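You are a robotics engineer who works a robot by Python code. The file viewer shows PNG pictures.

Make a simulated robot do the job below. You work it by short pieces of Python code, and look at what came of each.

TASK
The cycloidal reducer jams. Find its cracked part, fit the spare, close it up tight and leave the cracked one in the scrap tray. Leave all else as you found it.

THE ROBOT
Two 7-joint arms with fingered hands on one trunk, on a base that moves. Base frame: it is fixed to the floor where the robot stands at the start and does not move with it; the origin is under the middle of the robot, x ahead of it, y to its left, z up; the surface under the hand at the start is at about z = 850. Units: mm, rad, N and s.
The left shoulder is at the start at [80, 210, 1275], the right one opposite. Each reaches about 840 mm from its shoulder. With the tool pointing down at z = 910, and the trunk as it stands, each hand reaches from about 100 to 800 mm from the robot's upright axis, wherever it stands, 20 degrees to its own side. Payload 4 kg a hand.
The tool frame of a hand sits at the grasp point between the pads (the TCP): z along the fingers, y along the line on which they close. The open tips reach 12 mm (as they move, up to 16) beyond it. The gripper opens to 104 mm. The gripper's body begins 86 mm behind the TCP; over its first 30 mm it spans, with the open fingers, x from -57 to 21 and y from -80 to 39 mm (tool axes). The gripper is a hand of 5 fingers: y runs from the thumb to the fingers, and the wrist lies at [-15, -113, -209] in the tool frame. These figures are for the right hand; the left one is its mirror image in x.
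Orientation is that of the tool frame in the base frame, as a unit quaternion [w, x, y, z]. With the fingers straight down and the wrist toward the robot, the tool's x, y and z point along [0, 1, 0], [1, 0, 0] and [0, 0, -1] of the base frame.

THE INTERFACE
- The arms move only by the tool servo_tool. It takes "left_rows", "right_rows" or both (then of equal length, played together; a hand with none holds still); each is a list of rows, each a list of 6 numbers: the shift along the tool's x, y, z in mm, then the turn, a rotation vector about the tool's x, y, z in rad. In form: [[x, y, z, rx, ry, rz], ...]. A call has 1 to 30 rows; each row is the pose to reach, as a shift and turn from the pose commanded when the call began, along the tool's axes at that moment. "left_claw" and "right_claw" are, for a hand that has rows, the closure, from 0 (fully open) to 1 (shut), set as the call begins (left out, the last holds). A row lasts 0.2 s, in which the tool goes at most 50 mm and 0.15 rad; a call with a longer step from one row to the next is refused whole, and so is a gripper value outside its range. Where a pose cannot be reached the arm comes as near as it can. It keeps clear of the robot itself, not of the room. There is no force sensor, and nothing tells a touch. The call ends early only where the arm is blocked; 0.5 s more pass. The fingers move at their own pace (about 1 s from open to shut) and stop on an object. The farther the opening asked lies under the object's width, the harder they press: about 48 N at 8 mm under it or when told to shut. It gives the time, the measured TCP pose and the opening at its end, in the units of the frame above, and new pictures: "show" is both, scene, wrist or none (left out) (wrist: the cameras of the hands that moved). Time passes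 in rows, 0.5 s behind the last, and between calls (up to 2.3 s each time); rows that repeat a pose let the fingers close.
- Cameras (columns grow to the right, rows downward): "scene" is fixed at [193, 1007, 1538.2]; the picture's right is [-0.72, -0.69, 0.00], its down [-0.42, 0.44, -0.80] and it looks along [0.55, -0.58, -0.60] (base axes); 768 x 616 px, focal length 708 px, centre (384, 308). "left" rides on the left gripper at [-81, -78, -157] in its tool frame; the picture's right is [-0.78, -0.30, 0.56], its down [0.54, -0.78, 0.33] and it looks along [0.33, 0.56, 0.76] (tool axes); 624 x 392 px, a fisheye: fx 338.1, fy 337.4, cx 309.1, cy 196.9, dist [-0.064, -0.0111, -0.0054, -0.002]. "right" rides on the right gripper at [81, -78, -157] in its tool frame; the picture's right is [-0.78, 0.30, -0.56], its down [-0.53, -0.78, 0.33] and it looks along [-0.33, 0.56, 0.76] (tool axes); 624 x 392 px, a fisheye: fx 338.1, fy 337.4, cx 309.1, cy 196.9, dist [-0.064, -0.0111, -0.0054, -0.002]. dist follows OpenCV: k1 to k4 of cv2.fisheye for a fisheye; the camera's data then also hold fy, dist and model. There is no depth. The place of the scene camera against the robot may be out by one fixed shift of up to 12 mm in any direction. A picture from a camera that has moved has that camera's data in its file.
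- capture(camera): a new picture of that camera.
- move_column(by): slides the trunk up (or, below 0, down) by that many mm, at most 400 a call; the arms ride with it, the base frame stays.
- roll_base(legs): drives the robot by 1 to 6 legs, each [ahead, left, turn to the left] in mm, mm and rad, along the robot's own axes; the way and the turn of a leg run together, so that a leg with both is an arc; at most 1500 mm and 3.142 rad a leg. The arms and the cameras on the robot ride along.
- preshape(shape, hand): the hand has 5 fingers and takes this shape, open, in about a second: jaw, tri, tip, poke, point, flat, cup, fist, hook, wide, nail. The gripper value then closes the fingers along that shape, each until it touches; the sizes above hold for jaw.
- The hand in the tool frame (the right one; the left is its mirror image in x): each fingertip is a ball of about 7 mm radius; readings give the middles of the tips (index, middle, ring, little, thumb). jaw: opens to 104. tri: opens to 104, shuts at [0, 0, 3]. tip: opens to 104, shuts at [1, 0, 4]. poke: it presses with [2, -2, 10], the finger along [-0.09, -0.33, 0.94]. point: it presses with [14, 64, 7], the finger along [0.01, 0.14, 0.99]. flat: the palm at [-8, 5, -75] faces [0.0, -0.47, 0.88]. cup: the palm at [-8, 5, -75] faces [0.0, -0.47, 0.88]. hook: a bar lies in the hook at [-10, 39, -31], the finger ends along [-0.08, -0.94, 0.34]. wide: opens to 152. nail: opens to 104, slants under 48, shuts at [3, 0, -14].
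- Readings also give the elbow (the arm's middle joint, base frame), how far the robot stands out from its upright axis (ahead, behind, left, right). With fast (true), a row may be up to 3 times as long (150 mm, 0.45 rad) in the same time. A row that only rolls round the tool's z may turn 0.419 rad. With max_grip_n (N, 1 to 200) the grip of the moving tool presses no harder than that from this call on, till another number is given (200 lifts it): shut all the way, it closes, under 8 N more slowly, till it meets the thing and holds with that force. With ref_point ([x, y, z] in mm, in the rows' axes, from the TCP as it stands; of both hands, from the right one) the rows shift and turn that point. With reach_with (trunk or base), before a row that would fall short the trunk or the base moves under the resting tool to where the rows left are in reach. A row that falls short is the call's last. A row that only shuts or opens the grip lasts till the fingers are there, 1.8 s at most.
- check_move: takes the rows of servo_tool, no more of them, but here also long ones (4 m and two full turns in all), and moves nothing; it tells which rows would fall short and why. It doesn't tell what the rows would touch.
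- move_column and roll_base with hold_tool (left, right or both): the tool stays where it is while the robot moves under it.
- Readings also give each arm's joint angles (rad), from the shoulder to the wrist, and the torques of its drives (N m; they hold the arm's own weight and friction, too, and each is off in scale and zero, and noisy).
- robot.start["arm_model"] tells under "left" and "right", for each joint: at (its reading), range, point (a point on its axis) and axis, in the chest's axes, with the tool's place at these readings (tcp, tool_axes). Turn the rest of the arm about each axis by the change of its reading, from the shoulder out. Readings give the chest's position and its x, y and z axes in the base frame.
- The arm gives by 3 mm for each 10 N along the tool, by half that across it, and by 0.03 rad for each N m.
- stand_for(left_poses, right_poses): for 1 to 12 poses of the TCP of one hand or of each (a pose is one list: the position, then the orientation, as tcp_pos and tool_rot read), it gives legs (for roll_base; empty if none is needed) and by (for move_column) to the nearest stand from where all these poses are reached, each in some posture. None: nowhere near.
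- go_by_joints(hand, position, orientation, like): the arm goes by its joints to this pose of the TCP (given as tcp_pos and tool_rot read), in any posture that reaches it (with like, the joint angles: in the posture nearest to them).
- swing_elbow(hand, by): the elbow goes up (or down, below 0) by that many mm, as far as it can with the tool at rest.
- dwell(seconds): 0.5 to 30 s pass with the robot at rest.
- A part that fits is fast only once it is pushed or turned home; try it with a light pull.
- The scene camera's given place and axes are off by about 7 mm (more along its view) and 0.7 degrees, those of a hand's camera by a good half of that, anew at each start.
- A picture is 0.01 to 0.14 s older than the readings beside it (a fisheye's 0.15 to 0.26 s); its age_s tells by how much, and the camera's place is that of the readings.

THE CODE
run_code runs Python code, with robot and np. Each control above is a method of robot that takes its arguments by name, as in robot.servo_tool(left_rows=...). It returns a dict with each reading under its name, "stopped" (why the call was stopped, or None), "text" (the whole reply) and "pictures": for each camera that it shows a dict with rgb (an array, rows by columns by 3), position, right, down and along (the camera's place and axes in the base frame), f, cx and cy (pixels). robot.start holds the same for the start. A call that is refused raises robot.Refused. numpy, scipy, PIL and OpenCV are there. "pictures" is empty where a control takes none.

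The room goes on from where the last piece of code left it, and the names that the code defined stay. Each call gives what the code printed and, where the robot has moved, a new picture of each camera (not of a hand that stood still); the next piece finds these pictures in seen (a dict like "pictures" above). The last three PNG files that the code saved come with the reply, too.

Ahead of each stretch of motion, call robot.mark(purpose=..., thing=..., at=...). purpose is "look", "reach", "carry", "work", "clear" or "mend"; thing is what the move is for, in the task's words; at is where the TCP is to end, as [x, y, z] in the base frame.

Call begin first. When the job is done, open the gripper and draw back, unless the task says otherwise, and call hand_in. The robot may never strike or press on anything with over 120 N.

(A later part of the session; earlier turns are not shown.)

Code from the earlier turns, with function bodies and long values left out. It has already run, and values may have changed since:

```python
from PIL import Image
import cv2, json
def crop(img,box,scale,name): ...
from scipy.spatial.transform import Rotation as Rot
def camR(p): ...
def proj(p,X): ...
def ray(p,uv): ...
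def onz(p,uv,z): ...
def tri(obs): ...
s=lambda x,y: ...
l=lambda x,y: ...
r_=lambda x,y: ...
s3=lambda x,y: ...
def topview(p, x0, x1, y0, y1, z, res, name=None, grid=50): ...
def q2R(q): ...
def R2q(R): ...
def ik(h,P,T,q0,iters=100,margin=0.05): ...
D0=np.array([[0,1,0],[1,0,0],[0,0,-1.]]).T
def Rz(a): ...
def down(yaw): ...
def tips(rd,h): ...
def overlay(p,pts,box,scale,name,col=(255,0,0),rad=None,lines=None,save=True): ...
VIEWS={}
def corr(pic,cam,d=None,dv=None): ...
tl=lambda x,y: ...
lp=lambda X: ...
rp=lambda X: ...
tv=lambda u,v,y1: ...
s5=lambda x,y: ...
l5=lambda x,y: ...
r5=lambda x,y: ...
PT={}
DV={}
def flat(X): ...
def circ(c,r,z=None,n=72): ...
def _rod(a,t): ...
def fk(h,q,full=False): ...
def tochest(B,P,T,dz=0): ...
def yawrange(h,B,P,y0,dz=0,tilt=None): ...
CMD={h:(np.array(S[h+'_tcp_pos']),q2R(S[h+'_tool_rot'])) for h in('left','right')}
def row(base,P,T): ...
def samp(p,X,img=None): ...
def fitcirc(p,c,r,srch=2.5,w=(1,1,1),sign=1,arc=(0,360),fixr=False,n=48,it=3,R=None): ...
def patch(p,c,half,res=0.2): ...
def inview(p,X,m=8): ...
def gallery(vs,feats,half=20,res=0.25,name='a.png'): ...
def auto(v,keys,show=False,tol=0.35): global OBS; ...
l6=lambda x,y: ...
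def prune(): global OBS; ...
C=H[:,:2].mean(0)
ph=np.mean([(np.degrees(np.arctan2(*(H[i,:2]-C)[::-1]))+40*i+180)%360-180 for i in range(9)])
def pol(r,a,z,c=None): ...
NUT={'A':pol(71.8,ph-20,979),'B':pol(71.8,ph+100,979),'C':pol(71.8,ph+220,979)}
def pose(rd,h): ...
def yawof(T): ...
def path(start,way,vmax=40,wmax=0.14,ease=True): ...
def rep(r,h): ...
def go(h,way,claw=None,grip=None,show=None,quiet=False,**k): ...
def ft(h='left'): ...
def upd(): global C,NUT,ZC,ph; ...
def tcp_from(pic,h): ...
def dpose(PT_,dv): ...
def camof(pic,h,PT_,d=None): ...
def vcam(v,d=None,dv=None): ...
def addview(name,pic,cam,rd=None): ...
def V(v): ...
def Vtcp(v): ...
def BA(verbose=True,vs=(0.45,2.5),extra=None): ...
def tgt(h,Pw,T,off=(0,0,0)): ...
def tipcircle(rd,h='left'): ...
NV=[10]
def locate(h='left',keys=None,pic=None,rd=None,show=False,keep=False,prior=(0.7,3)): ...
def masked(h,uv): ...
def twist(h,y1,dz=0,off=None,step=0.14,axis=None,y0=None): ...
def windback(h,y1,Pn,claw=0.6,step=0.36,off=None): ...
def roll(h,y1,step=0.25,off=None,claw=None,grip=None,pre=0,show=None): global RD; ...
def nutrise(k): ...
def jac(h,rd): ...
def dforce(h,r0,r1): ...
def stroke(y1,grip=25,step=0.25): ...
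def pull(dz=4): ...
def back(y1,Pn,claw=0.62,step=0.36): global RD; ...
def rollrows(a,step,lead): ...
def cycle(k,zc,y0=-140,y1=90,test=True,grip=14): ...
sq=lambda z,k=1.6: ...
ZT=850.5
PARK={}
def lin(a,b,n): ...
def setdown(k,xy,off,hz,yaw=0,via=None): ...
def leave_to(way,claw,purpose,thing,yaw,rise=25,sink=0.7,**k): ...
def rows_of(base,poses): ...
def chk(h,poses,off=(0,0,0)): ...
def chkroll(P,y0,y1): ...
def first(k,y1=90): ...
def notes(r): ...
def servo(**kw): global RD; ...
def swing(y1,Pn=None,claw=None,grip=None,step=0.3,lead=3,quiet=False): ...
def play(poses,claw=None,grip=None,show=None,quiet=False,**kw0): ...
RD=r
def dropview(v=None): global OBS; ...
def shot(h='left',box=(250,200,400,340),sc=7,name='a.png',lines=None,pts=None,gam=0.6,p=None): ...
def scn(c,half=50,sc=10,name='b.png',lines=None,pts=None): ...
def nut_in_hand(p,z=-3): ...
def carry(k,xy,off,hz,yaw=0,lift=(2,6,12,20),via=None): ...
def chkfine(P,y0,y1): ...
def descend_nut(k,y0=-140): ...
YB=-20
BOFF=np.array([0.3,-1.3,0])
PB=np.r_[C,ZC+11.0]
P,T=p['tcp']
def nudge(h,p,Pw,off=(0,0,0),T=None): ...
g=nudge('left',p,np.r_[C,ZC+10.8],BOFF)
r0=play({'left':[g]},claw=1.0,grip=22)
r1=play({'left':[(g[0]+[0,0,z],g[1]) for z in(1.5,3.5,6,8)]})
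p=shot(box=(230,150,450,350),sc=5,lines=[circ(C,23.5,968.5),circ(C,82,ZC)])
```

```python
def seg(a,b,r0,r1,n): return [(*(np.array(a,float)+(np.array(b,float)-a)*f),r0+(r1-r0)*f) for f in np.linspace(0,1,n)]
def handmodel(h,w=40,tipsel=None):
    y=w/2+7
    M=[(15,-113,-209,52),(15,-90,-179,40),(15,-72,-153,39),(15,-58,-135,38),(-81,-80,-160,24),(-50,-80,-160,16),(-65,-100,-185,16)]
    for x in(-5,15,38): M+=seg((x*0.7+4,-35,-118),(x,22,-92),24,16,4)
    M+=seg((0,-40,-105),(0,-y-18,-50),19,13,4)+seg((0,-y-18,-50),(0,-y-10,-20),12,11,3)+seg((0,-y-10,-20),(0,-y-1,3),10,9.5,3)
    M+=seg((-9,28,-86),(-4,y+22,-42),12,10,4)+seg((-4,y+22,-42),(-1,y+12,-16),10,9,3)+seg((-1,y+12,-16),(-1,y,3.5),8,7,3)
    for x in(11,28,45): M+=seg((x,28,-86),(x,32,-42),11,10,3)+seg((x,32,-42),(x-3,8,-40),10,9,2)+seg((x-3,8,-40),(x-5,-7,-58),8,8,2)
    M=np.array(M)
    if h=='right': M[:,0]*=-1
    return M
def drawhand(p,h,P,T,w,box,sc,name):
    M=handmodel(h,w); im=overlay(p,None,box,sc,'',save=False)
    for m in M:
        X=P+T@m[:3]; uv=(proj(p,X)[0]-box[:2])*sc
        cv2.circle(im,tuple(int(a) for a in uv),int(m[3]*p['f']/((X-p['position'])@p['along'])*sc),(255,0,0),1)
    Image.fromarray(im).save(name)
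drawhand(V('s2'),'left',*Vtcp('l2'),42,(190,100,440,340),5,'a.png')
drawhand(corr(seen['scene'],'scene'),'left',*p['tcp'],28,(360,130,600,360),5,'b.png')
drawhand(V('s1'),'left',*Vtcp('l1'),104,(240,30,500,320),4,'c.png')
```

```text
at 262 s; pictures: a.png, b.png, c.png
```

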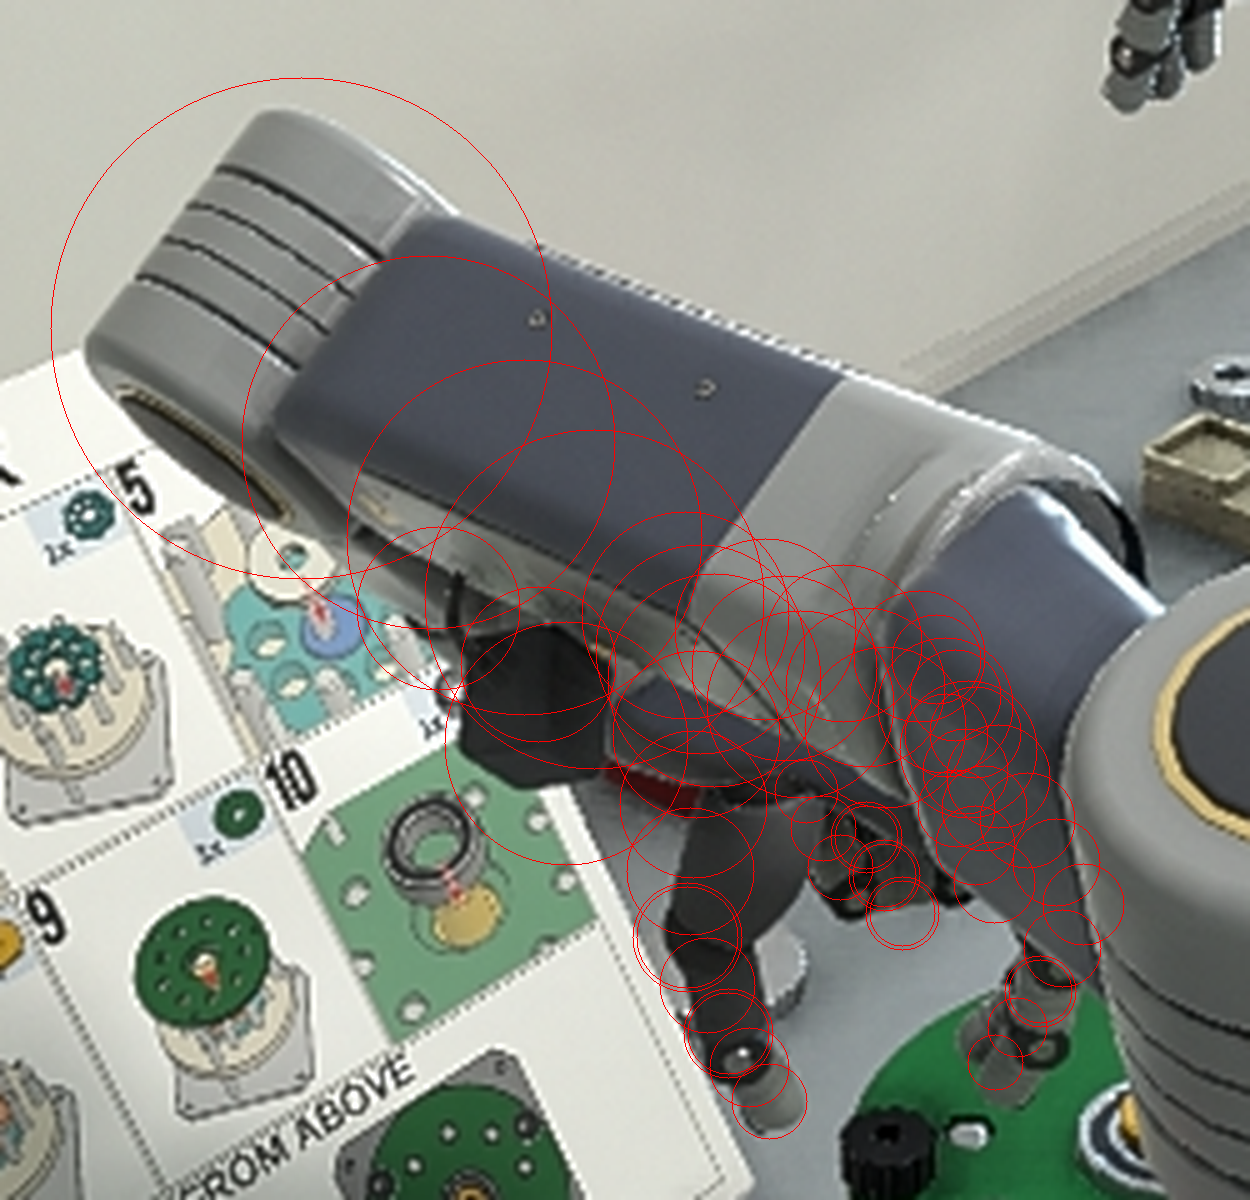

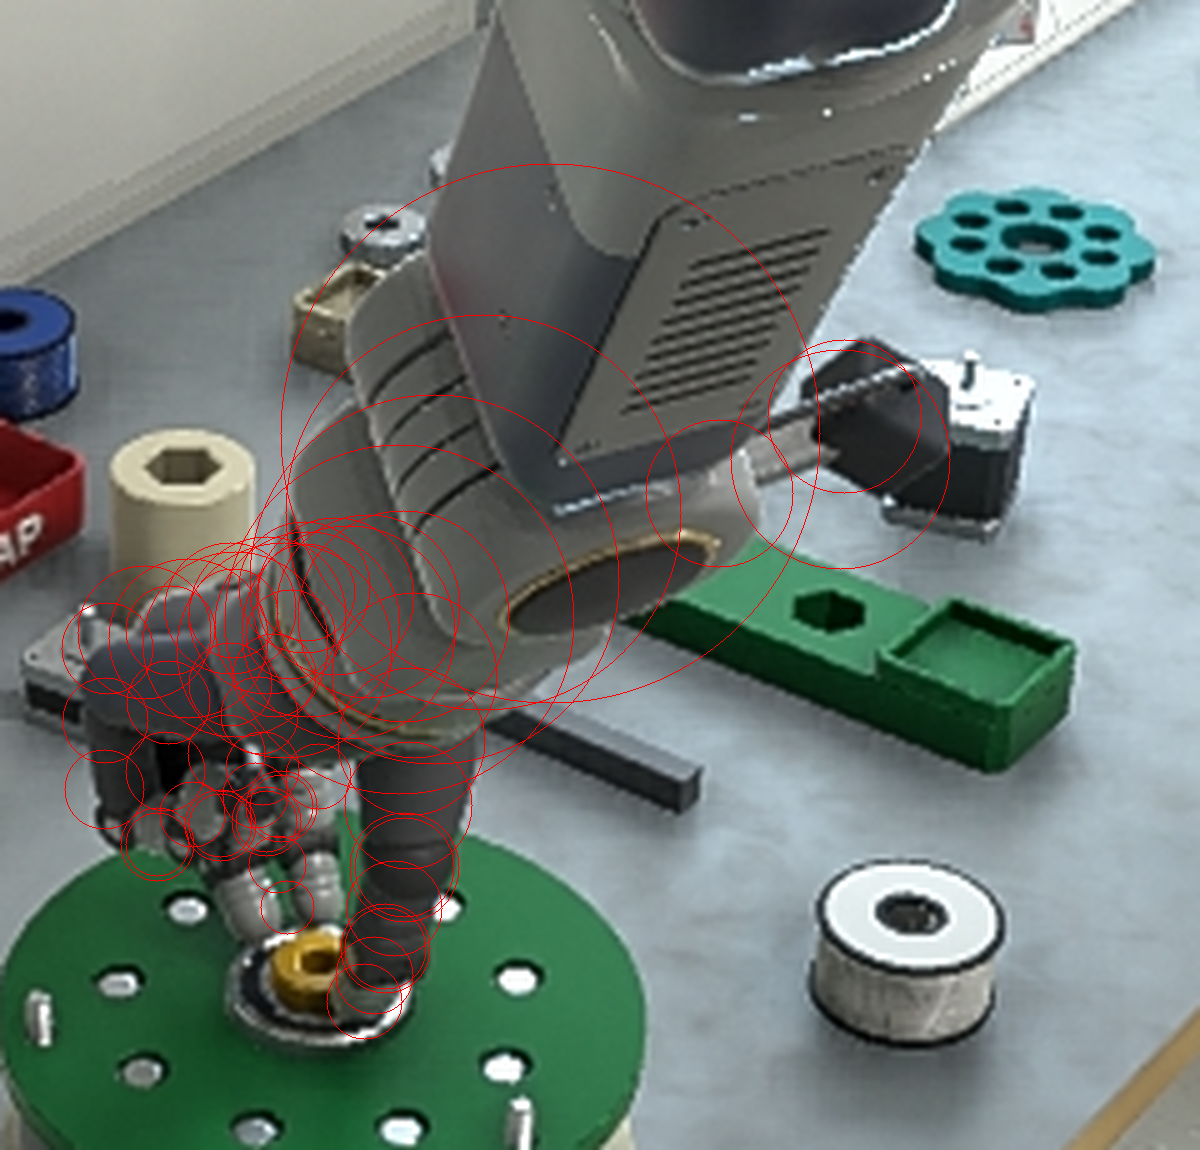

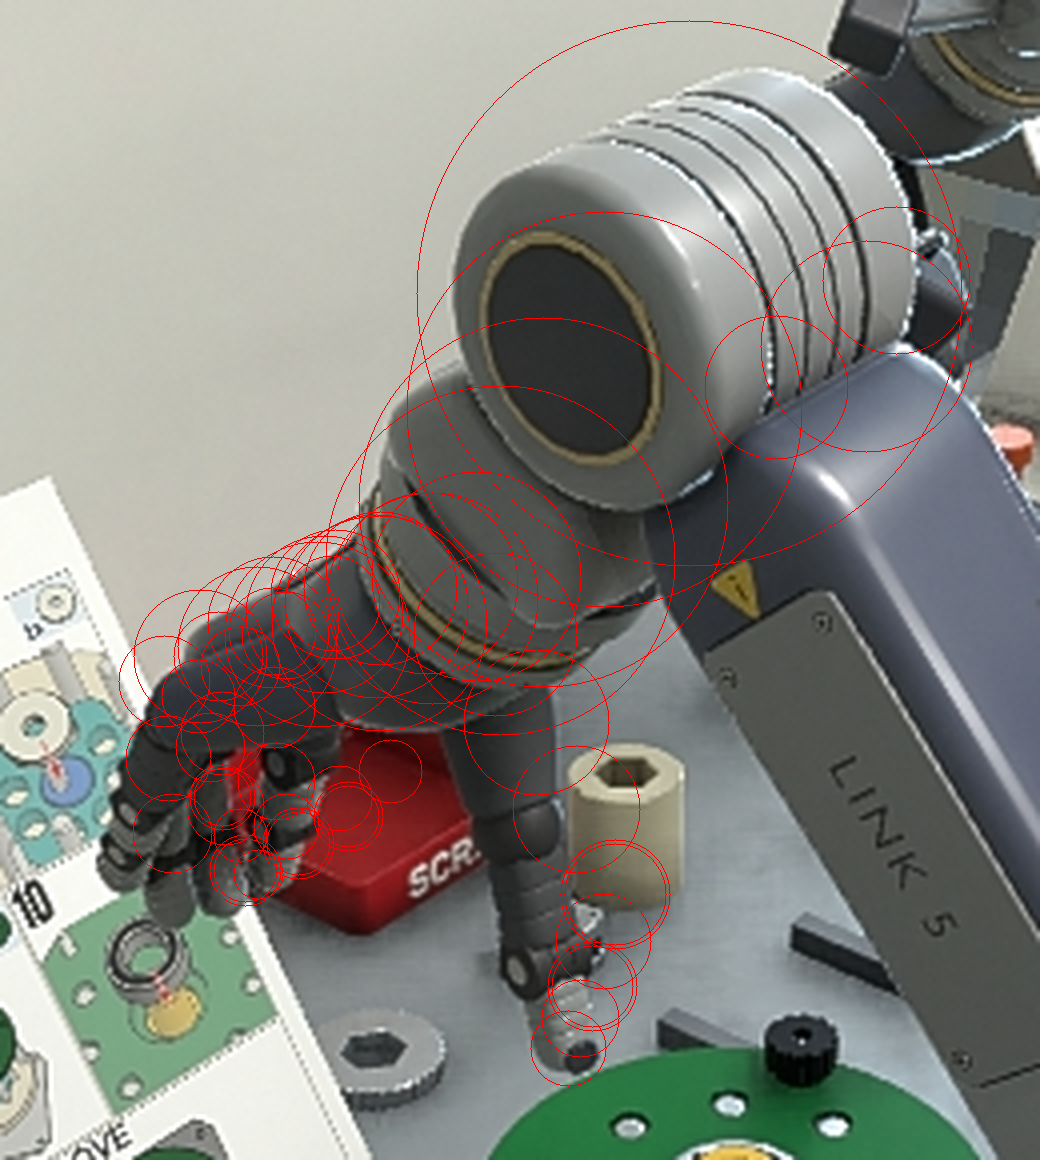

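```python
for v in('s0','l1','l20'): print(v,fitcirc(V(v),np.r_[C,ZC],82.5,w=(1,-1.6,0.6),arc=(-60,60) if v!='l20' else (0,360),n=90))
addview('r2',VIEWS['r1']['pic'],'right',VIEWS['r1']['rd'])
for nm,q in(('a.png',V('r1')),('b.png',V('s0')),('c.png',V('l1'))): topview(q,670,960,80,360,862.5,0.3,nm,grid=20)
print(tri([(V('s0'),(252,150)),(V('l0'),(204,0.5))]), onz(V('s0'),[(341,336),(90,518)],851))
print(tri([(V('s0'),s3(540,320)),(V('r1'),(283,295))]),tri([(V('s0'),s3(293,458)),(V('r1'),(152,200))]))
```

```text
s0 (array([646.78, 484.53, 962.34]), np.float64(83.92441200795696), np.float64(0.04369379778599003))
l1 (array([648.15, 484.88, 962.34]), np.float64(82.80277363558326), np.float64(0.03658954274487763))
l20 (array([648.21, 484.65, 962.34]), np.float64(82.71203876002187), np.float64(0.059171549155955225))
(array([ 963.47,  492.25, 1114.57]), [array([0. , 0.1]), array([-0., -0.])]) [[820.17 476.86 851.  ]
 [792.22 899.92 851.  ]]
(array([874.25, 133.44, 910.11]), [array([-0.4,  0. ]), array([0.2, 0.6])]) (array([898.24, 317.98, 890.86]), [array([-0.3, -0.1]), array([-0. ,  0.5])])
at 262 s; pictures: a.png, b.png, c.png
```

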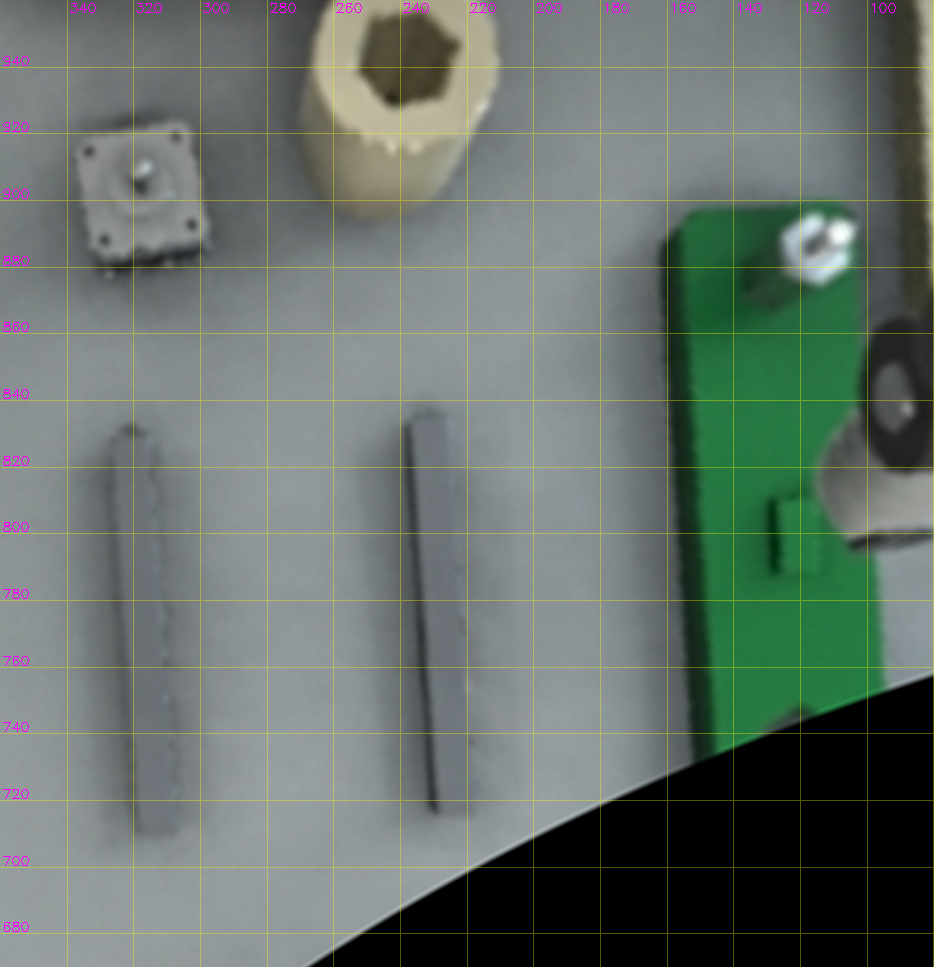

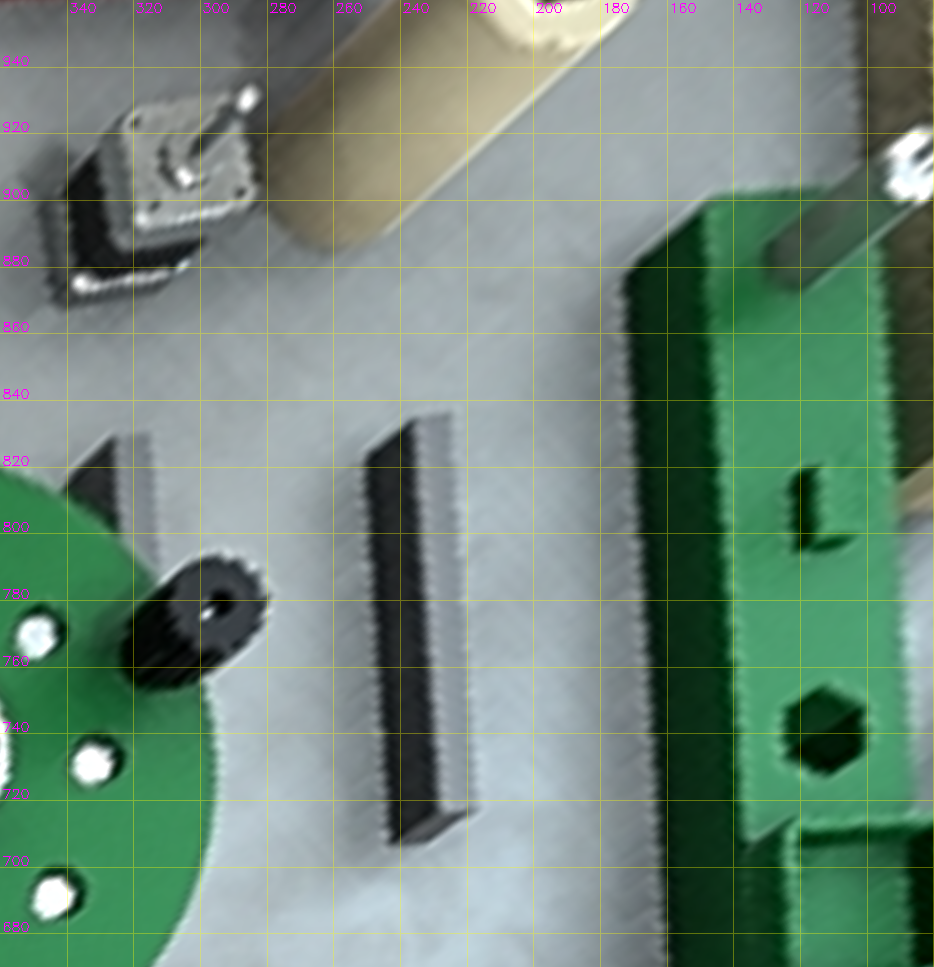

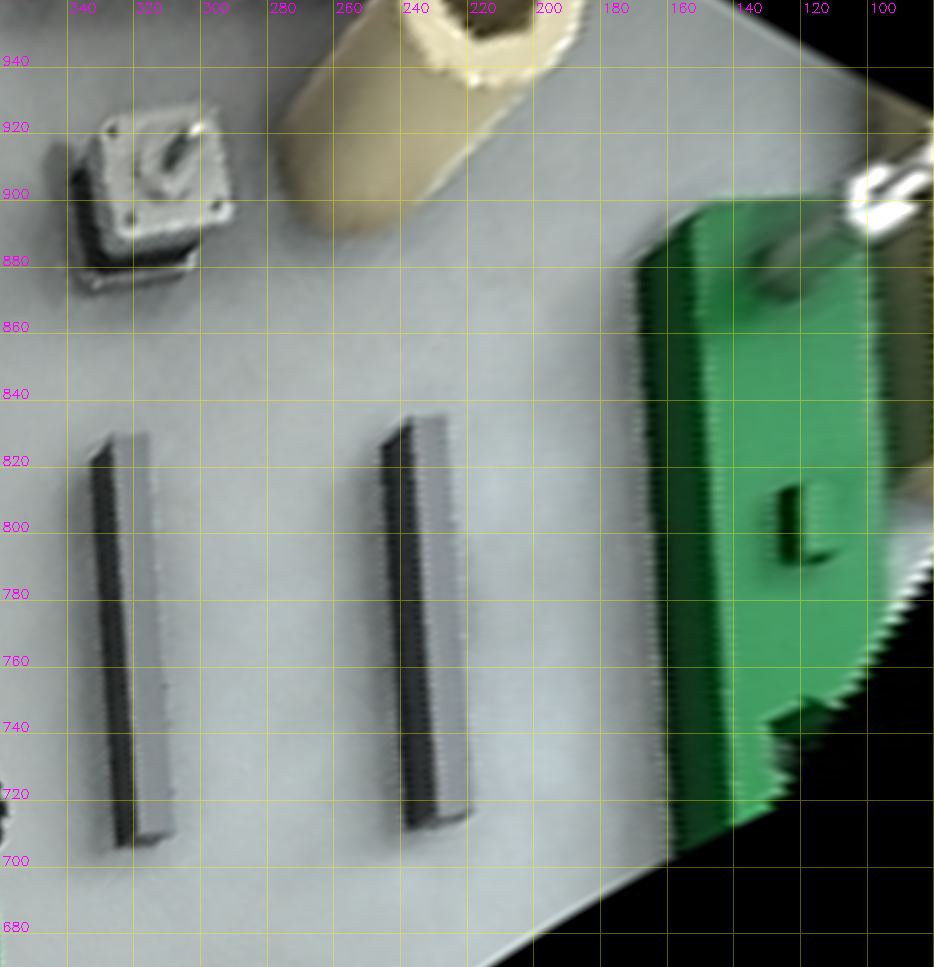

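```python
def sd_cyl(X,c,r,z1,z0=800):
    a=np.hypot(X[:,0]-c[0],X[:,1]-c[1])-r; b=np.maximum(X[:,2]-z1,z0-X[:,2])
    return np.minimum(np.maximum(a,b),0)+np.hypot(np.maximum(a,0),np.maximum(b,0))
def sd_box(X,c,hx,hy,z1,ang=3.7):
    d=(X-[c[0],c[1],0])@Rz(ang); q=np.c_[np.abs(d[:,0])-hx,np.abs(d[:,1])-hy,X[:,2]-z1]
    return np.linalg.norm(np.maximum(q,0),axis=1)+np.minimum(q.max(1),0)
def sd_sheet(X):
    o=np.array([820.2,476.9,851]); u=np.array([792.2,899.9,851])-o; L=np.linalg.norm(u); u/=L
    v=np.array([963.5,492.3,1114.6])-o; v-=u*(v@u); Hh=np.linalg.norm(v); v/=Hh; d=X-o
    return np.linalg.norm(d-np.clip(d@u,0,L)[:,None]*u-np.clip(d@v,0,Hh)[:,None]*v,axis=1)-2
OB={'table':lambda X:sd_box(X,(820,200),300,1000,ZT),'plate':lambda X:sd_box(X,C,82,82,858),'cream':lambda X:sd_cyl(X,C,84,918),
'bar1':lambda X:sd_box(X,(770,317.2),60,5,862.5),'bar2':lambda X:sd_box(X,(776,227.2),60,5,862.5),'wspool':lambda X:sd_cyl(X,PT['spool'],28,880),'rspool':lambda X:sd_cyl(X,PT['redsp'],28,882),
'block':lambda X:sd_box(X,PT['blk5'],48,48,866),'green':lambda X:sd_box(X,(772,126),125,28,873),'gtray':lambda X:sd_box(X,(678,120),30,28,882),'gpost':lambda X:sd_cyl(X,(874,133),10,913),
'hexsp':lambda X:sd_cyl(X,PT['hexsp'],26,905),'smot':lambda X:sd_cyl(X,(898,318),24,893),'gear':lambda X:sd_cyl(X,PT['gear'],28,860),'sheet':sd_sheet}
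for k in 'ABC':
    OB['post'+k]=(lambda k:lambda X:np.minimum(sd_cyl(X,NUT[k],7,954.5),sd_cyl(X,NUT[k],3,974)))(k)
    OB['nut'+k]=(lambda k:lambda X:sd_cyl(X,PARK[k],12,866.5))(k)
PIN=[pol(52,ph-40*i,960.3) for i in range(9)]
OB['pins']=lambda X:np.min([sd_cyl(X,q,5.5,960.5) for q in PIN],0)
def clear(h,poses,w,skip=(),n=4):
    M=handmodel(h,w); best={}
    for P,T in poses:
        X=P+M[:,:3]@T.T
        for k,f in OB.items():
            if k in skip: continue
            d=f(X)-M[:,3]; i=d.argmin()
            if k not in best or d[i]<best[k][0]: best[k]=(round(float(d[i]),1),M[i,:3].round(0).tolist())
    return sorted(best.items(),key=lambda kv:kv[1][0])[:n]
def handgap(pl,pr,w):
    A=handmodel('left',w);B=handmodel('right',w); XA=pl[0]+A[:,:3]@pl[1].T; XB=pr[0]+B[:,:3]@pr[1].T
    return (np.linalg.norm(XA[:,None]-XB[None],axis=2)-A[:,3][:,None]-B[:,3][None]).min()
def rimpose(h,c,beta,gap=0,a=47,tilt=20):
    """hand pose whose thumb and index tips lie on the rim of a cover with middle c (mid thickness)"""
    sg=1 if h=='left' else -1
    di=np.sqrt((82.8+7)**2-a*a); dt=np.sqrt((82.8+9)**2-a*a); skew=np.degrees(np.arctan2(dt-di,2*a))
    T=Rz(beta-sg*skew)@Rot.from_rotvec([-sg*np.radians(tilt),0,0]).as_matrix()@D0
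    mid=np.array(c,float)+Rz(beta)@[0,sg*((di+dt)/2+gap),-0.5]
    return mid-T@np.array([-0.5*sg,0,3.3]),T
CV0=np.r_[C,ZC-4]; CV1=np.array([773,272.3,866.5])
for beta in(20,30,40):
  for c in(CV0,CV1):
    pl,pr=rimpose('left',c,beta),rimpose('right',c,beta)
    print(beta,c,'gap',round(handgap(pl,pr,80)),'\n   L',clear('left',[pl,rimpose('left',c,beta,8)],80),'\n   R',clear('right',[pr,rimpose('right',c,beta,8)],80))
print(rimpose('left',CV0,30)[1].T)
```

```text
20 [648.12 484.5  958.34] gap 72 
   L [('postB', (24.3, [-1.0, 47.0, 4.0])), ('pins', (25.2, [-1.0, 47.0, 4.0])), ('cream', (31.4, [0.0, -48.0, 3.0])), ('postC', (34.1, [0.0, -48.0, 3.0]))] 
   R [('postA', (24.6, [-8.0, 8.0, -40.0])), ('pins', (26.0, [1.0, 47.0, 4.0])), ('cream', (31.4, [-0.0, -48.0, 3.0])), ('plate', (90.7, [-0.0, -48.0, 3.0]))]
20 [773.  272.3 866.5] gap 72 
   L [('postA', (-12.3, [31.0, -35.0, -118.0])), ('table', (6.1, [0.0, -48.0, 3.0])), ('bar1', (6.1, [0.0, -48.0, 3.0])), ('pins', (10.1, [31.0, -35.0, -118.0]))] 
   R [('gpost', (1.0, [-45.0, 30.0, -64.0])), ('bar2', (5.0, [1.0, 47.0, 4.0])), ('table', (6.1, [-0.0, -48.0, 3.0])), ('green', (6.2, [-0.0, -52.0, -8.0]))]
30 [648.12 484.5  958.34] gap 72 
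   L [('postC', (22.0, [0.0, -48.0, 3.0])), ('pins', (25.9, [0.0, -48.0, 3.0])), ('cream', (31.4, [0.0, -48.0, 3.0])), ('postB', (36.7, [-1.0, 47.0, 4.0]))] 
   R [('postA', (24.7, [-0.0, -48.0, 3.0])), ('pins', (26.2, [-0.0, -48.0, 3.0])), ('cream', (31.4, [-0.0, -48.0, 3.0])), ('plate', (91.0, [-0.0, -48.0, 3.0]))]
30 [773.  272.3 866.5] gap 72 
   L [('postA', (-8.0, [33.0, -16.0, -109.0])), ('table', (6.1, [0.0, -48.0, 3.0])), ('cream', (6.8, [45.0, 30.0, -64.0])), ('bar1', (9.0, [0.0, -48.0, 3.0]))] 
   R [('green', (3.5, [-0.0, -52.0, -8.0])), ('gpost', (4.2, [-45.0, 30.0, -64.0])), ('table', (6.1, [-0.0, -48.0, 3.0])), ('bar2', (9.1, [1.0, 47.0, 4.0]))]
40 [648.12 484.5  958.34] gap 72 
   L [('postC', (11.4, [0.0, -48.0, 3.0])), ('pins', (26.8, [0.0, -48.0, 3.0])), ('cream', (31.4, [0.0, -48.0, 3.0])), ('postB', (49.2, [-1.0, 47.0, 4.0]))] 
   R [('postA', (13.5, [-0.0, -48.0, 3.0])), ('pins', (26.3, [-0.0, -48.0, 3.0])), ('cream', (31.4, [-0.0, -48.0, 3.0])), ('postB', (82.0, [1.0, 47.0, 4.0]))]
40 [773.  272.3 866.5] gap 72 
   L [('postA', (-3.0, [38.0, 22.0, -92.0])), ('cream', (-1.9, [45.0, 30.0, -64.0])), ('table', (6.1, [0.0, -48.0, 3.0])), ('bar1', (16.7, [0.0, -48.0, 3.0]))] 
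   R [('hexsp', (0.3, [4.0, 69.0, -42.0])), ('green', (4.0, [-0.0, -52.0, -8.0])), ('table', (6.1, [-0.0, -48.0, 3.0])), ('gpost', (9.6, [-40.0, -7.0, -58.0]))]
[[-0.45  0.83 -0.34]
 [ 0.88  0.48  0.  ]
 [ 0.16 -0.3  -0.94]]
at 262 s; pictures: none, as the robot has not moved
```

```python
res=[]
for beta in(0,10,20,30,40,50):
  for tl,tr in((0,22),(5,18),(10,12),(-5,26),(15,8)):
    for a in(36,44):
      for dx,dy in((0,0),(8,0),(0,8),(8,8),(-8,0),(8,-8),(0,-8)):
        c=CV1+[dx,dy,0]; w=2*a-14
        pl,pr=rimpose('left',c,beta,0,a,tl),rimpose('right',c,beta,0,a,tr)
        sk=('table','nutA','nutB','nutC','block','rspool','postB','postC','plate')
        L_=clear('left',[pl,rimpose('left',c,beta,6,a,tl)],w,sk,1)[0]; R_=clear('right',[pr,rimpose('right',c,beta,6,a,tr)],w,sk,1)[0]
        res.append((min(L_[1][0],R_[1][0]),beta,tl,tr,a,dx,dy,round(handgap(pl,pr,w)),L_[0],L_[1][0],R_[0],R_[1][0]))
res.sort(reverse=True)
for x in res[:14]: print(x)
print([x for x in res if x[5]==0 and x[6]==0][:6])
```

```text
(15.9, 0, 10, 12, 44, 8, 0, 19, 'postA', 15.9, 'green', 17.5)
(15.0, 0, 10, 12, 36, 8, 0, 28, 'postA', 15.0, 'green', 17.0)
(13.5, 0, 10, 12, 36, 8, 8, 28, 'postA', 13.5, 'bar2', 15.6)
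(12.0, 10, 5, 18, 44, 8, 0, 24, 'bar1', 16.0, 'green', 12.0)
(12.0, 10, 5, 18, 44, 0, 0, 24, 'postA', 15.0, 'green', 12.0)
(12.0, 10, 5, 18, 44, -8, 0, 24, 'postA', 12.8, 'green', 12.0)
(12.0, 0, 5, 18, 44, 8, 0, 24, 'bar1', 17.5, 'green', 12.0)
(12.0, 0, 5, 18, 44, 0, 0, 24, 'postA', 17.0, 'green', 12.0)
(12.0, 0, 5, 18, 44, -8, 0, 24, 'postA', 12.0, 'green', 12.0)
(12.0, 0, 5, 18, 36, 8, 8, 32, 'postA', 17.5, 'green', 12.0)
(12.0, 0, 5, 18, 36, 8, 0, 32, 'postA', 20.6, 'green', 12.0)
(12.0, 0, 5, 18, 36, 0, 0, 32, 'postA', 14.9, 'green', 12.0)
(11.4, 0, 5, 18, 36, 0, 8, 32, 'postA', 11.4, 'green', 12.0)
(11.2, 0, 10, 12, 44, 8, 8, 19, 'postA', 14.1, 'bar2', 11.2)
[(12.0, 10, 5, 18, 44, 0, 0, 24, 'postA', 15.0, 'green', 12.0), (12.0, 0, 5, 18, 44, 0, 0, 24, 'postA', 17.0, 'green', 12.0), (12.0, 0, 5, 18, 36, 0, 0, 32, 'postA', 14.9, 'green', 12.0), (10.1, 0, 10, 12, 44, 0, 0, 19, 'postA', 10.1, 'green', 17.5), (9.9, 10, 5, 18, 36, 0, 0, 32, 'postA', 11.7, 'green', 9.9), (8.7, 0, 10, 12, 36, 0, 0, 28, 'postA', 8.7, 'green', 17.5)]
at 262 s; pictures: none, as the robot has not moved
```

```python
TILT={'left':10,'right':13}; AA=44
def rim(h,c,gap=0,dz=0,beta=0): 
    P,T=rimpose(h,c,beta,gap,AA,TILT[h]); return P+[0,0,dz],T
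print(pose(RD,'right')[0],CMD['right'][0],yawof(pose(RD,'right')[1]),yawof(CMD['right'][1]))
def both(wl,wr,n=None,**k):
    a=path(CMD['left'],wl,**k); b=path(CMD['right'],wr,**k); n=max(len(a),len(b))
    def rs(h,way,m):
        if len(m)==n: return m
        lo,hi=1.0,40.0
        for i in range(30):
            f=(lo+hi)/2; q=path(CMD[h],way,vmax=k.get('vmax',40)/f,wmax=k.get('wmax',0.14)/f)
            if len(q)==n: return q
            if len(q)>n: hi=f
            else: lo=f
        return m
    return {'left':rs('left',wl,a),'right':rs('right',wr,b)}
def chk2(ps): return robot.check_move(**{h+'_rows':rows_of(CMD[h],ps[h]) for h in ps})['text'].split('\n')[0]
ps=both([(CMD['left'][0]+[0,4,22],CMD['left'][1]),rim('left',CV0,7,45)],[rim('right',CV0,7,45)])
ex={h:ps[h]+[rim(h,CV0,7),rim(h,CV0,-4),rim(h,CV0,-4,70),rim(h,CV1+[8,0,0],-4,150),rim(h,CV1+[8,0,0],-4)] for h in ps}
print(len(ps['left']),chk2(ex),clear('left',ps['left'],74),clear('right',ps['right'],74))
```

```text
[ 842.3  215.5 1197. ] [ 842.35  215.2  1197.  ] -0.08121234854937834 -5.731308806565906e-05
10 every row is in reach [('pins', (15.3, [0.0, -45.0, 3.0])), ('postB', (21.1, [-1.0, 44.0, 4.0])), ('postC', (22.5, [0.0, -45.0, 3.0])), ('postA', (43.0, [-1.0, 44.0, 4.0]))] [('postA', (28.6, [1.0, 44.0, 4.0])), ('pins', (50.9, [-0.0, -45.0, 3.0])), ('cream', (76.8, [-0.0, -45.0, 3.0])), ('postC', (91.3, [-0.0, -45.0, 3.0]))]
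at 262 s; pictures: scene
```

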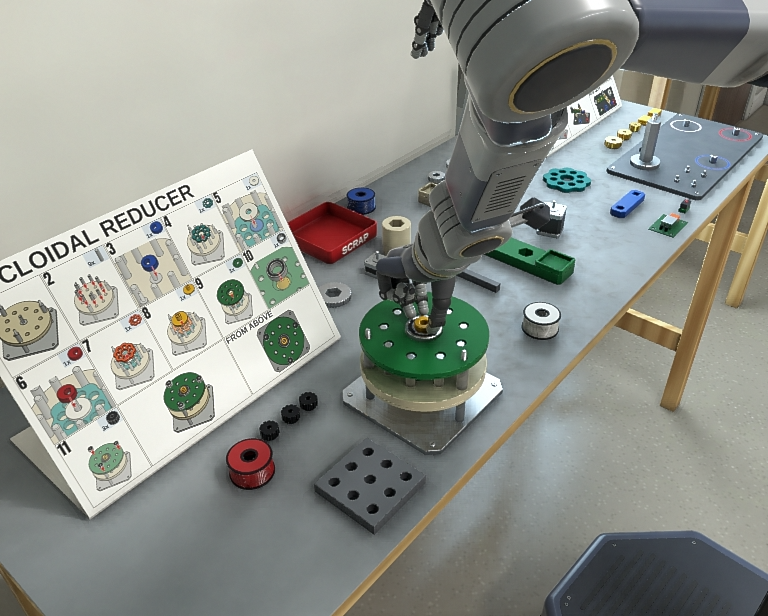

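```python
robot.mark(purpose='reach',thing='cover of the reducer, by its rim with both hands',at=list(rim('left',CV0)[0]))
ps['left']=[(CMD['left'][0]+[0,0,0.3],CMD['left'][1])]+ps['left']; ps['right']=[(CMD['right'][0]+(ps['right'][0][0]-CMD['right'][0])*0.3,CMD['right'][1])]+ps['right']
print(min(handgap(a,b,74) for a,b in zip(ps['left'],ps['right'])))
play(ps,claw={'left':0.3})
r=robot.preshape(shape='tip',hand='left'); r=robot.preshape(shape='tip',hand='right'); RD=r; ft('left'); ft('right'); rep(r,'left'); rep(r,'right')
pl=locate('left',show=True,keep=True); pr_=locate('right',show=True,keep=True)
```

```text
36.44964333553085
t264.9 left tcp[ 646.9  571.4 1006.3] yaw-1.6 err[-1.24 -0.59  0.3 ] rot(mrad)[-2.  2. -1.] w73.9 elbow[ 355.  674. 1445.] stopped:None
t264.9 right tcp[ 648.3  398.2 1008.7] yaw1.6 err[0.15 1.36 2.76] rot(mrad)[-0. -0.  2.] w103.9 elbow[ 615.   76. 1344.] stopped:None
[[-0.2, 57.9, 2.3], [9.0, -2.8, -47.6], [24.8, -8.1, -56.4], [35.4, -9.2, -61.5], [0.3, -60.0, 0.8]] q [1.477, 1.754, -2.466, 1.752, 0.075, 0.059, 1.768] tau [-0.14, 16.64, 2.62, 0.47, 0.15, 0.12, 0.05]
[[0.1, 58.3, 3.1], [-9.4, -4.4, -46.2], [-24.7, -7.7, -52.9], [-37.1, -9.3, -57.2], [0.1, -57.9, 2.1]] q [-0.454, 1.422, -2.016, 1.309, 0.782, -1.166, 2.185] tau [0.21, 13.57, 3.72, -0.29, -0.78, -0.34, -0.09]
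t266.8 left tcp[ 646.9  571.3 1006.3] yaw-1.6 err[-1.24 -0.69  0.3 ] rot(mrad)[-2.  2. -1.] w92.5 elbow[ 355.  674. 1445.] stopped:None
t266.8 right tcp[ 648.4  397.9 1008.5] yaw1.6 err[0.25 1.06 2.56] rot(mrad)[-0. -0.  2.] w103.6 elbow[ 615.   76. 1344.] stopped:None
loc 14 feat, res 0.22 dv [-0.  -0.3 -0.5  0.3  0.7  1.3] tcp [ 646.59  571.39 1006.82] yaw -1.6 z [-0.01 -0.17 -0.98]
loc 21 feat, res 0.14 dv [ 1.1 -1.6 -0.4  1.5 -4.5  1.6] tcp [ 646.79  398.82 1009.18] yaw 1.6 z [-0.01  0.22 -0.97]
at 268 s; pictures: scene, right, left
```

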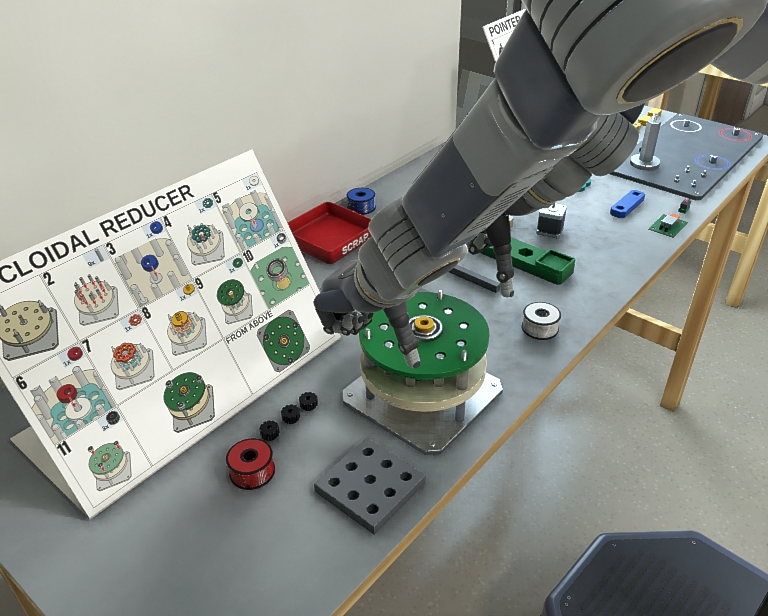

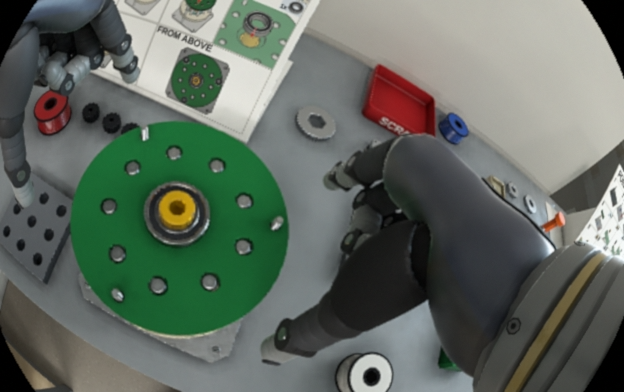

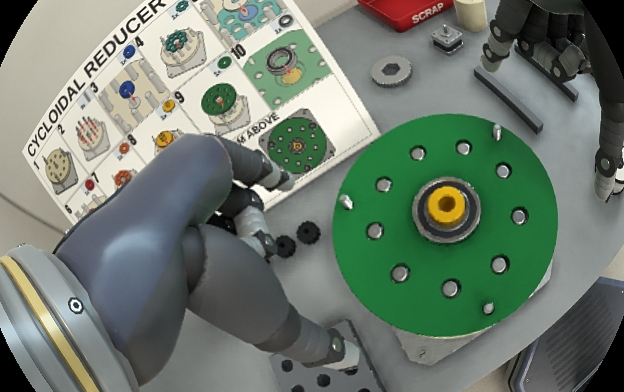

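```python
prune(); BA(extra=flat,verbose=False); upd(); print(DV['l%d'%(NV[0]-1)],DV['r%d'%NV[0]])
CV0=np.r_[C,ZC-4]
pl['tcp']=Vtcp('l%d'%(NV[0]-1)); pr_['tcp']=Vtcp('r%d'%NV[0])
ERR={'left':pl['tcp'][0]-CMD['left'][0],'right':pr_['tcp'][0]-CMD['right'][0]}; print(ERR)
def rimc(h,c,gap=0,dz=0,beta=0):
    P,T=rim(h,c,gap,dz,beta); return P-ERR[h],T
play(both([rimc('left',CV0,5,12),rimc('left',CV0,4)],[rimc('right',CV0,5,12),rimc('right',CV0,4)],vmax=15),claw=0.29,grip=30); ft('left'); ft('right')
pl=locate('left',show=True,keep=True); pr_=locate('right',show=True,keep=True)
def tipsw(p,h): P,T=p['tcp']; return P+np.array(RD[h+'_fingertips'])[[0,4]]@T.T
for h,p in(('left',pl),('right',pr_)):
    t=tipsw(p,h); print(h,t,np.hypot(*(t[:,:2]-C).T))
```

```text
C [648.22 484.42] ph -46.1407646627286 ZC 962.2839040194831 R 52.03625904314897 hub [648.19 484.43 975.16] blk [587.5  646.01 865.82] {'scene': array([ -3.69,   6.99,  -4.39,  -7.05, -16.36,   9.79]), 'left': array([ 1.78,  0.27,  1.73,  2.38, -2.85, -0.85]), 'right': array([-2.53,  0.89, -4.23, -0.87,  2.53, -0.96])}
[-0.13 -0.22 -0.44 -0.06  0.64  1.07] [ 0.12 -0.5   0.19  1.45 -1.13 -0.04]
{'left': array([-1.46, -0.74,  0.76]), 'right': array([-0.26,  1.2 ,  2.4 ])}
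t272.0 left tcp[649.6 569.8 961.1] yaw-1.6 err[-0.11  0.15  0.91] rot(mrad)[-2.  2. -1.] w70.7 elbow[ 358.  681. 1405.] stopped:None
t272.0 right tcp[647.9 398.  960.2] yaw1.6 err[-0.61 -0.57  1.71] rot(mrad)[-0. -0.  2.] w69.7 elbow[ 608.   84. 1314.] stopped:None
[[-0.5, 43.8, 4.3], [9.0, -2.8, -47.6], [24.4, -6.6, -54.9], [35.7, -8.1, -61.9], [-0.2, -43.7, 2.6]] q [1.468, 1.599, -2.48, 1.658, 0.038, 0.028, 1.712] tau [-0.47, 16.34, 2.73, 0.75, 0.22, 0.24, 0.08]
[[-0.3, 43.3, 4.9], [-8.8, -3.5, -46.2], [-24.3, -6.8, -55.4], [-36.3, -8.1, -62.3], [-0.4, -45.3, 2.5]] q [-0.49, 1.325, -2.061, 1.203, 0.716, -1.093, 2.222] tau [0.47, 13.46, 3.44, 0.49, -0.71, -0.4, 0.09]
loc 15 feat, res 0.22 dv [-1.4 -0.8 -0.7  1.1  0.5  2.1] tcp [648.77 568.57 962.02] yaw -1.7 z [-0.01 -0.17 -0.98]
loc 21 feat, res 0.19 dv [ 0.3  0.9  0.9  0.5 -1.   0.1] tcp [648.77 398.51 959.37] yaw 1.6 z [-0.01  0.22 -0.97]
left [[692.5  566.03 957.76]
 [605.06 569.2  959.61]] [92.85 95.13]
right [[692.03 400.55 954.52]
 [603.49 397.4  956.85]] [94.63 97.85]
at 272 s; pictures: scene, right, left
```

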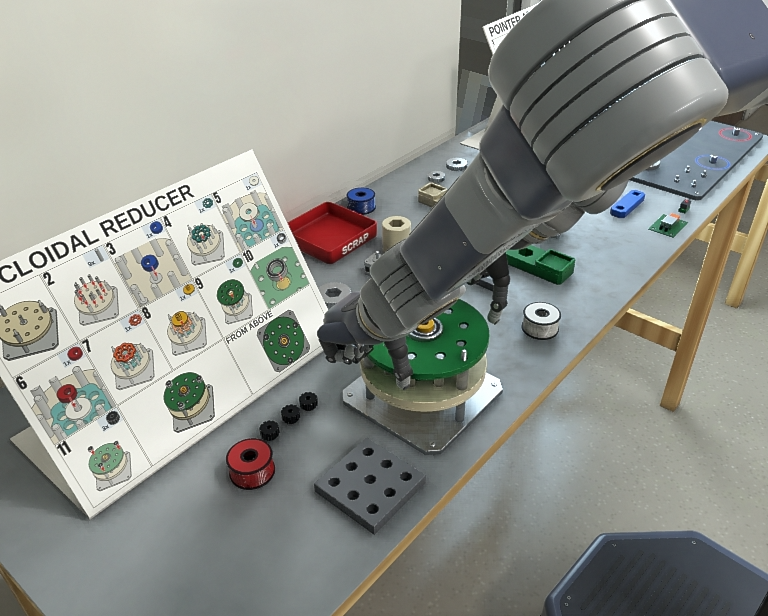

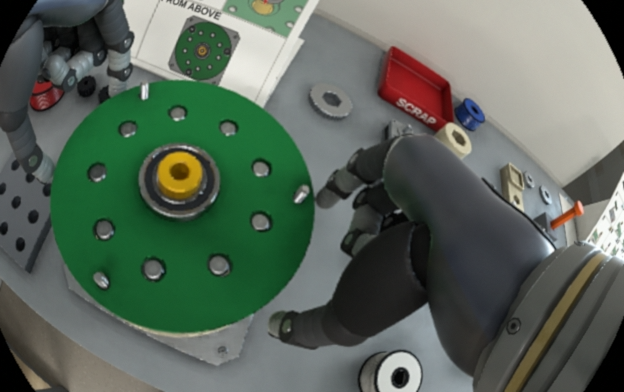

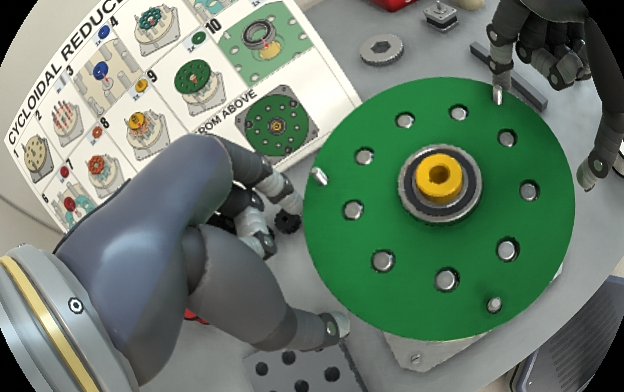

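```python
r0=RD
gl=(CMD['left'][0]+[0,-3.6-3.5,-1.0],CMD['left'][1]); gr=(CMD['right'][0]+[0.3,6.2+3.5,1.8],CMD['right'][1])
r1=play({'left':lin(CMD['left'],gl,4),'right':lin(CMD['right'],gr,4)}); ft('left'); ft('right')
print(dforce('left',r0,r1),dforce('right',r0,r1))
pl=locate('left',show=True); pr_=locate('right',show=True)
for h,p in(('left',pl),('right',pr_)):
    t=tipsw(p,h); print(h,t,np.hypot(*(t[:,:2]-C).T))
shot(p=pl,box=(240,60,624,370),sc=3.5,name='a.png',gam=0.8); shot(p=pr_,box=(0,60,384,370),sc=3.5,name='b.png',gam=0.8);
```

```text
t273.2 left tcp[649.7 563.1 960.3] yaw-1.6 err[-0.01  0.55  1.11] rot(mrad)[-2.  2. -1.] w71.6 elbow[ 356.  681. 1400.] stopped:None
t273.2 right tcp[647.5 409.4 961.7] yaw1.5 err[-1.31  1.13  1.41] rot(mrad)[-3. -0.  1.] w74.1 elbow[ 601.   91. 1315.] stopped:None
[[-0.5, 43.8, 4.3], [9.0, -2.8, -47.6], [24.4, -6.6, -54.9], [35.7, -8.1, -61.9], [-0.5, -44.9, 2.2]] q [1.464, 1.59, -2.48, 1.672, 0.04, 0.005, 1.709] tau [-0.45, 16.4, 2.85, 1.68, 0.15, 0.33, 0.08]
[[0.0, 44.0, 3.7], [-8.8, -3.5, -46.2], [-24.3, -6.8, -55.4], [-36.3, -8.1, -62.3], [-0.4, -45.3, 2.5]] q [-0.52, 1.319, -2.042, 1.164, 0.728, -1.096, 2.203] tau [-0.16, 14.06, 3.16, -0.31, -0.78, -0.05, -0.01]
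[-0.87 -0.47  1.35] [ 1.39  2.42 -2.41]
loc 14 feat, res 0.29 dv [-0.6 -0.8  0.4  1.6  3.   1.8] tcp [648.84 562.48 960.02] yaw -1.7 z [-0.01 -0.17 -0.98]
loc 20 feat, res 0.25 dv [-2.2  0.5  0.3  0.1  3.2  0.5] tcp [648.07 407.32 960.91] yaw 1.5 z [-0.01  0.23 -0.97]
left [[692.57 559.96 955.73]
 [603.92 562.91 958.08]] [87.6  90.13]
right [[692.03 409.33 957.3 ]
 [602.78 406.29 958.39]] [86.94 90.39]
at 273 s; pictures: scene, right, left, a.png, b.png
```

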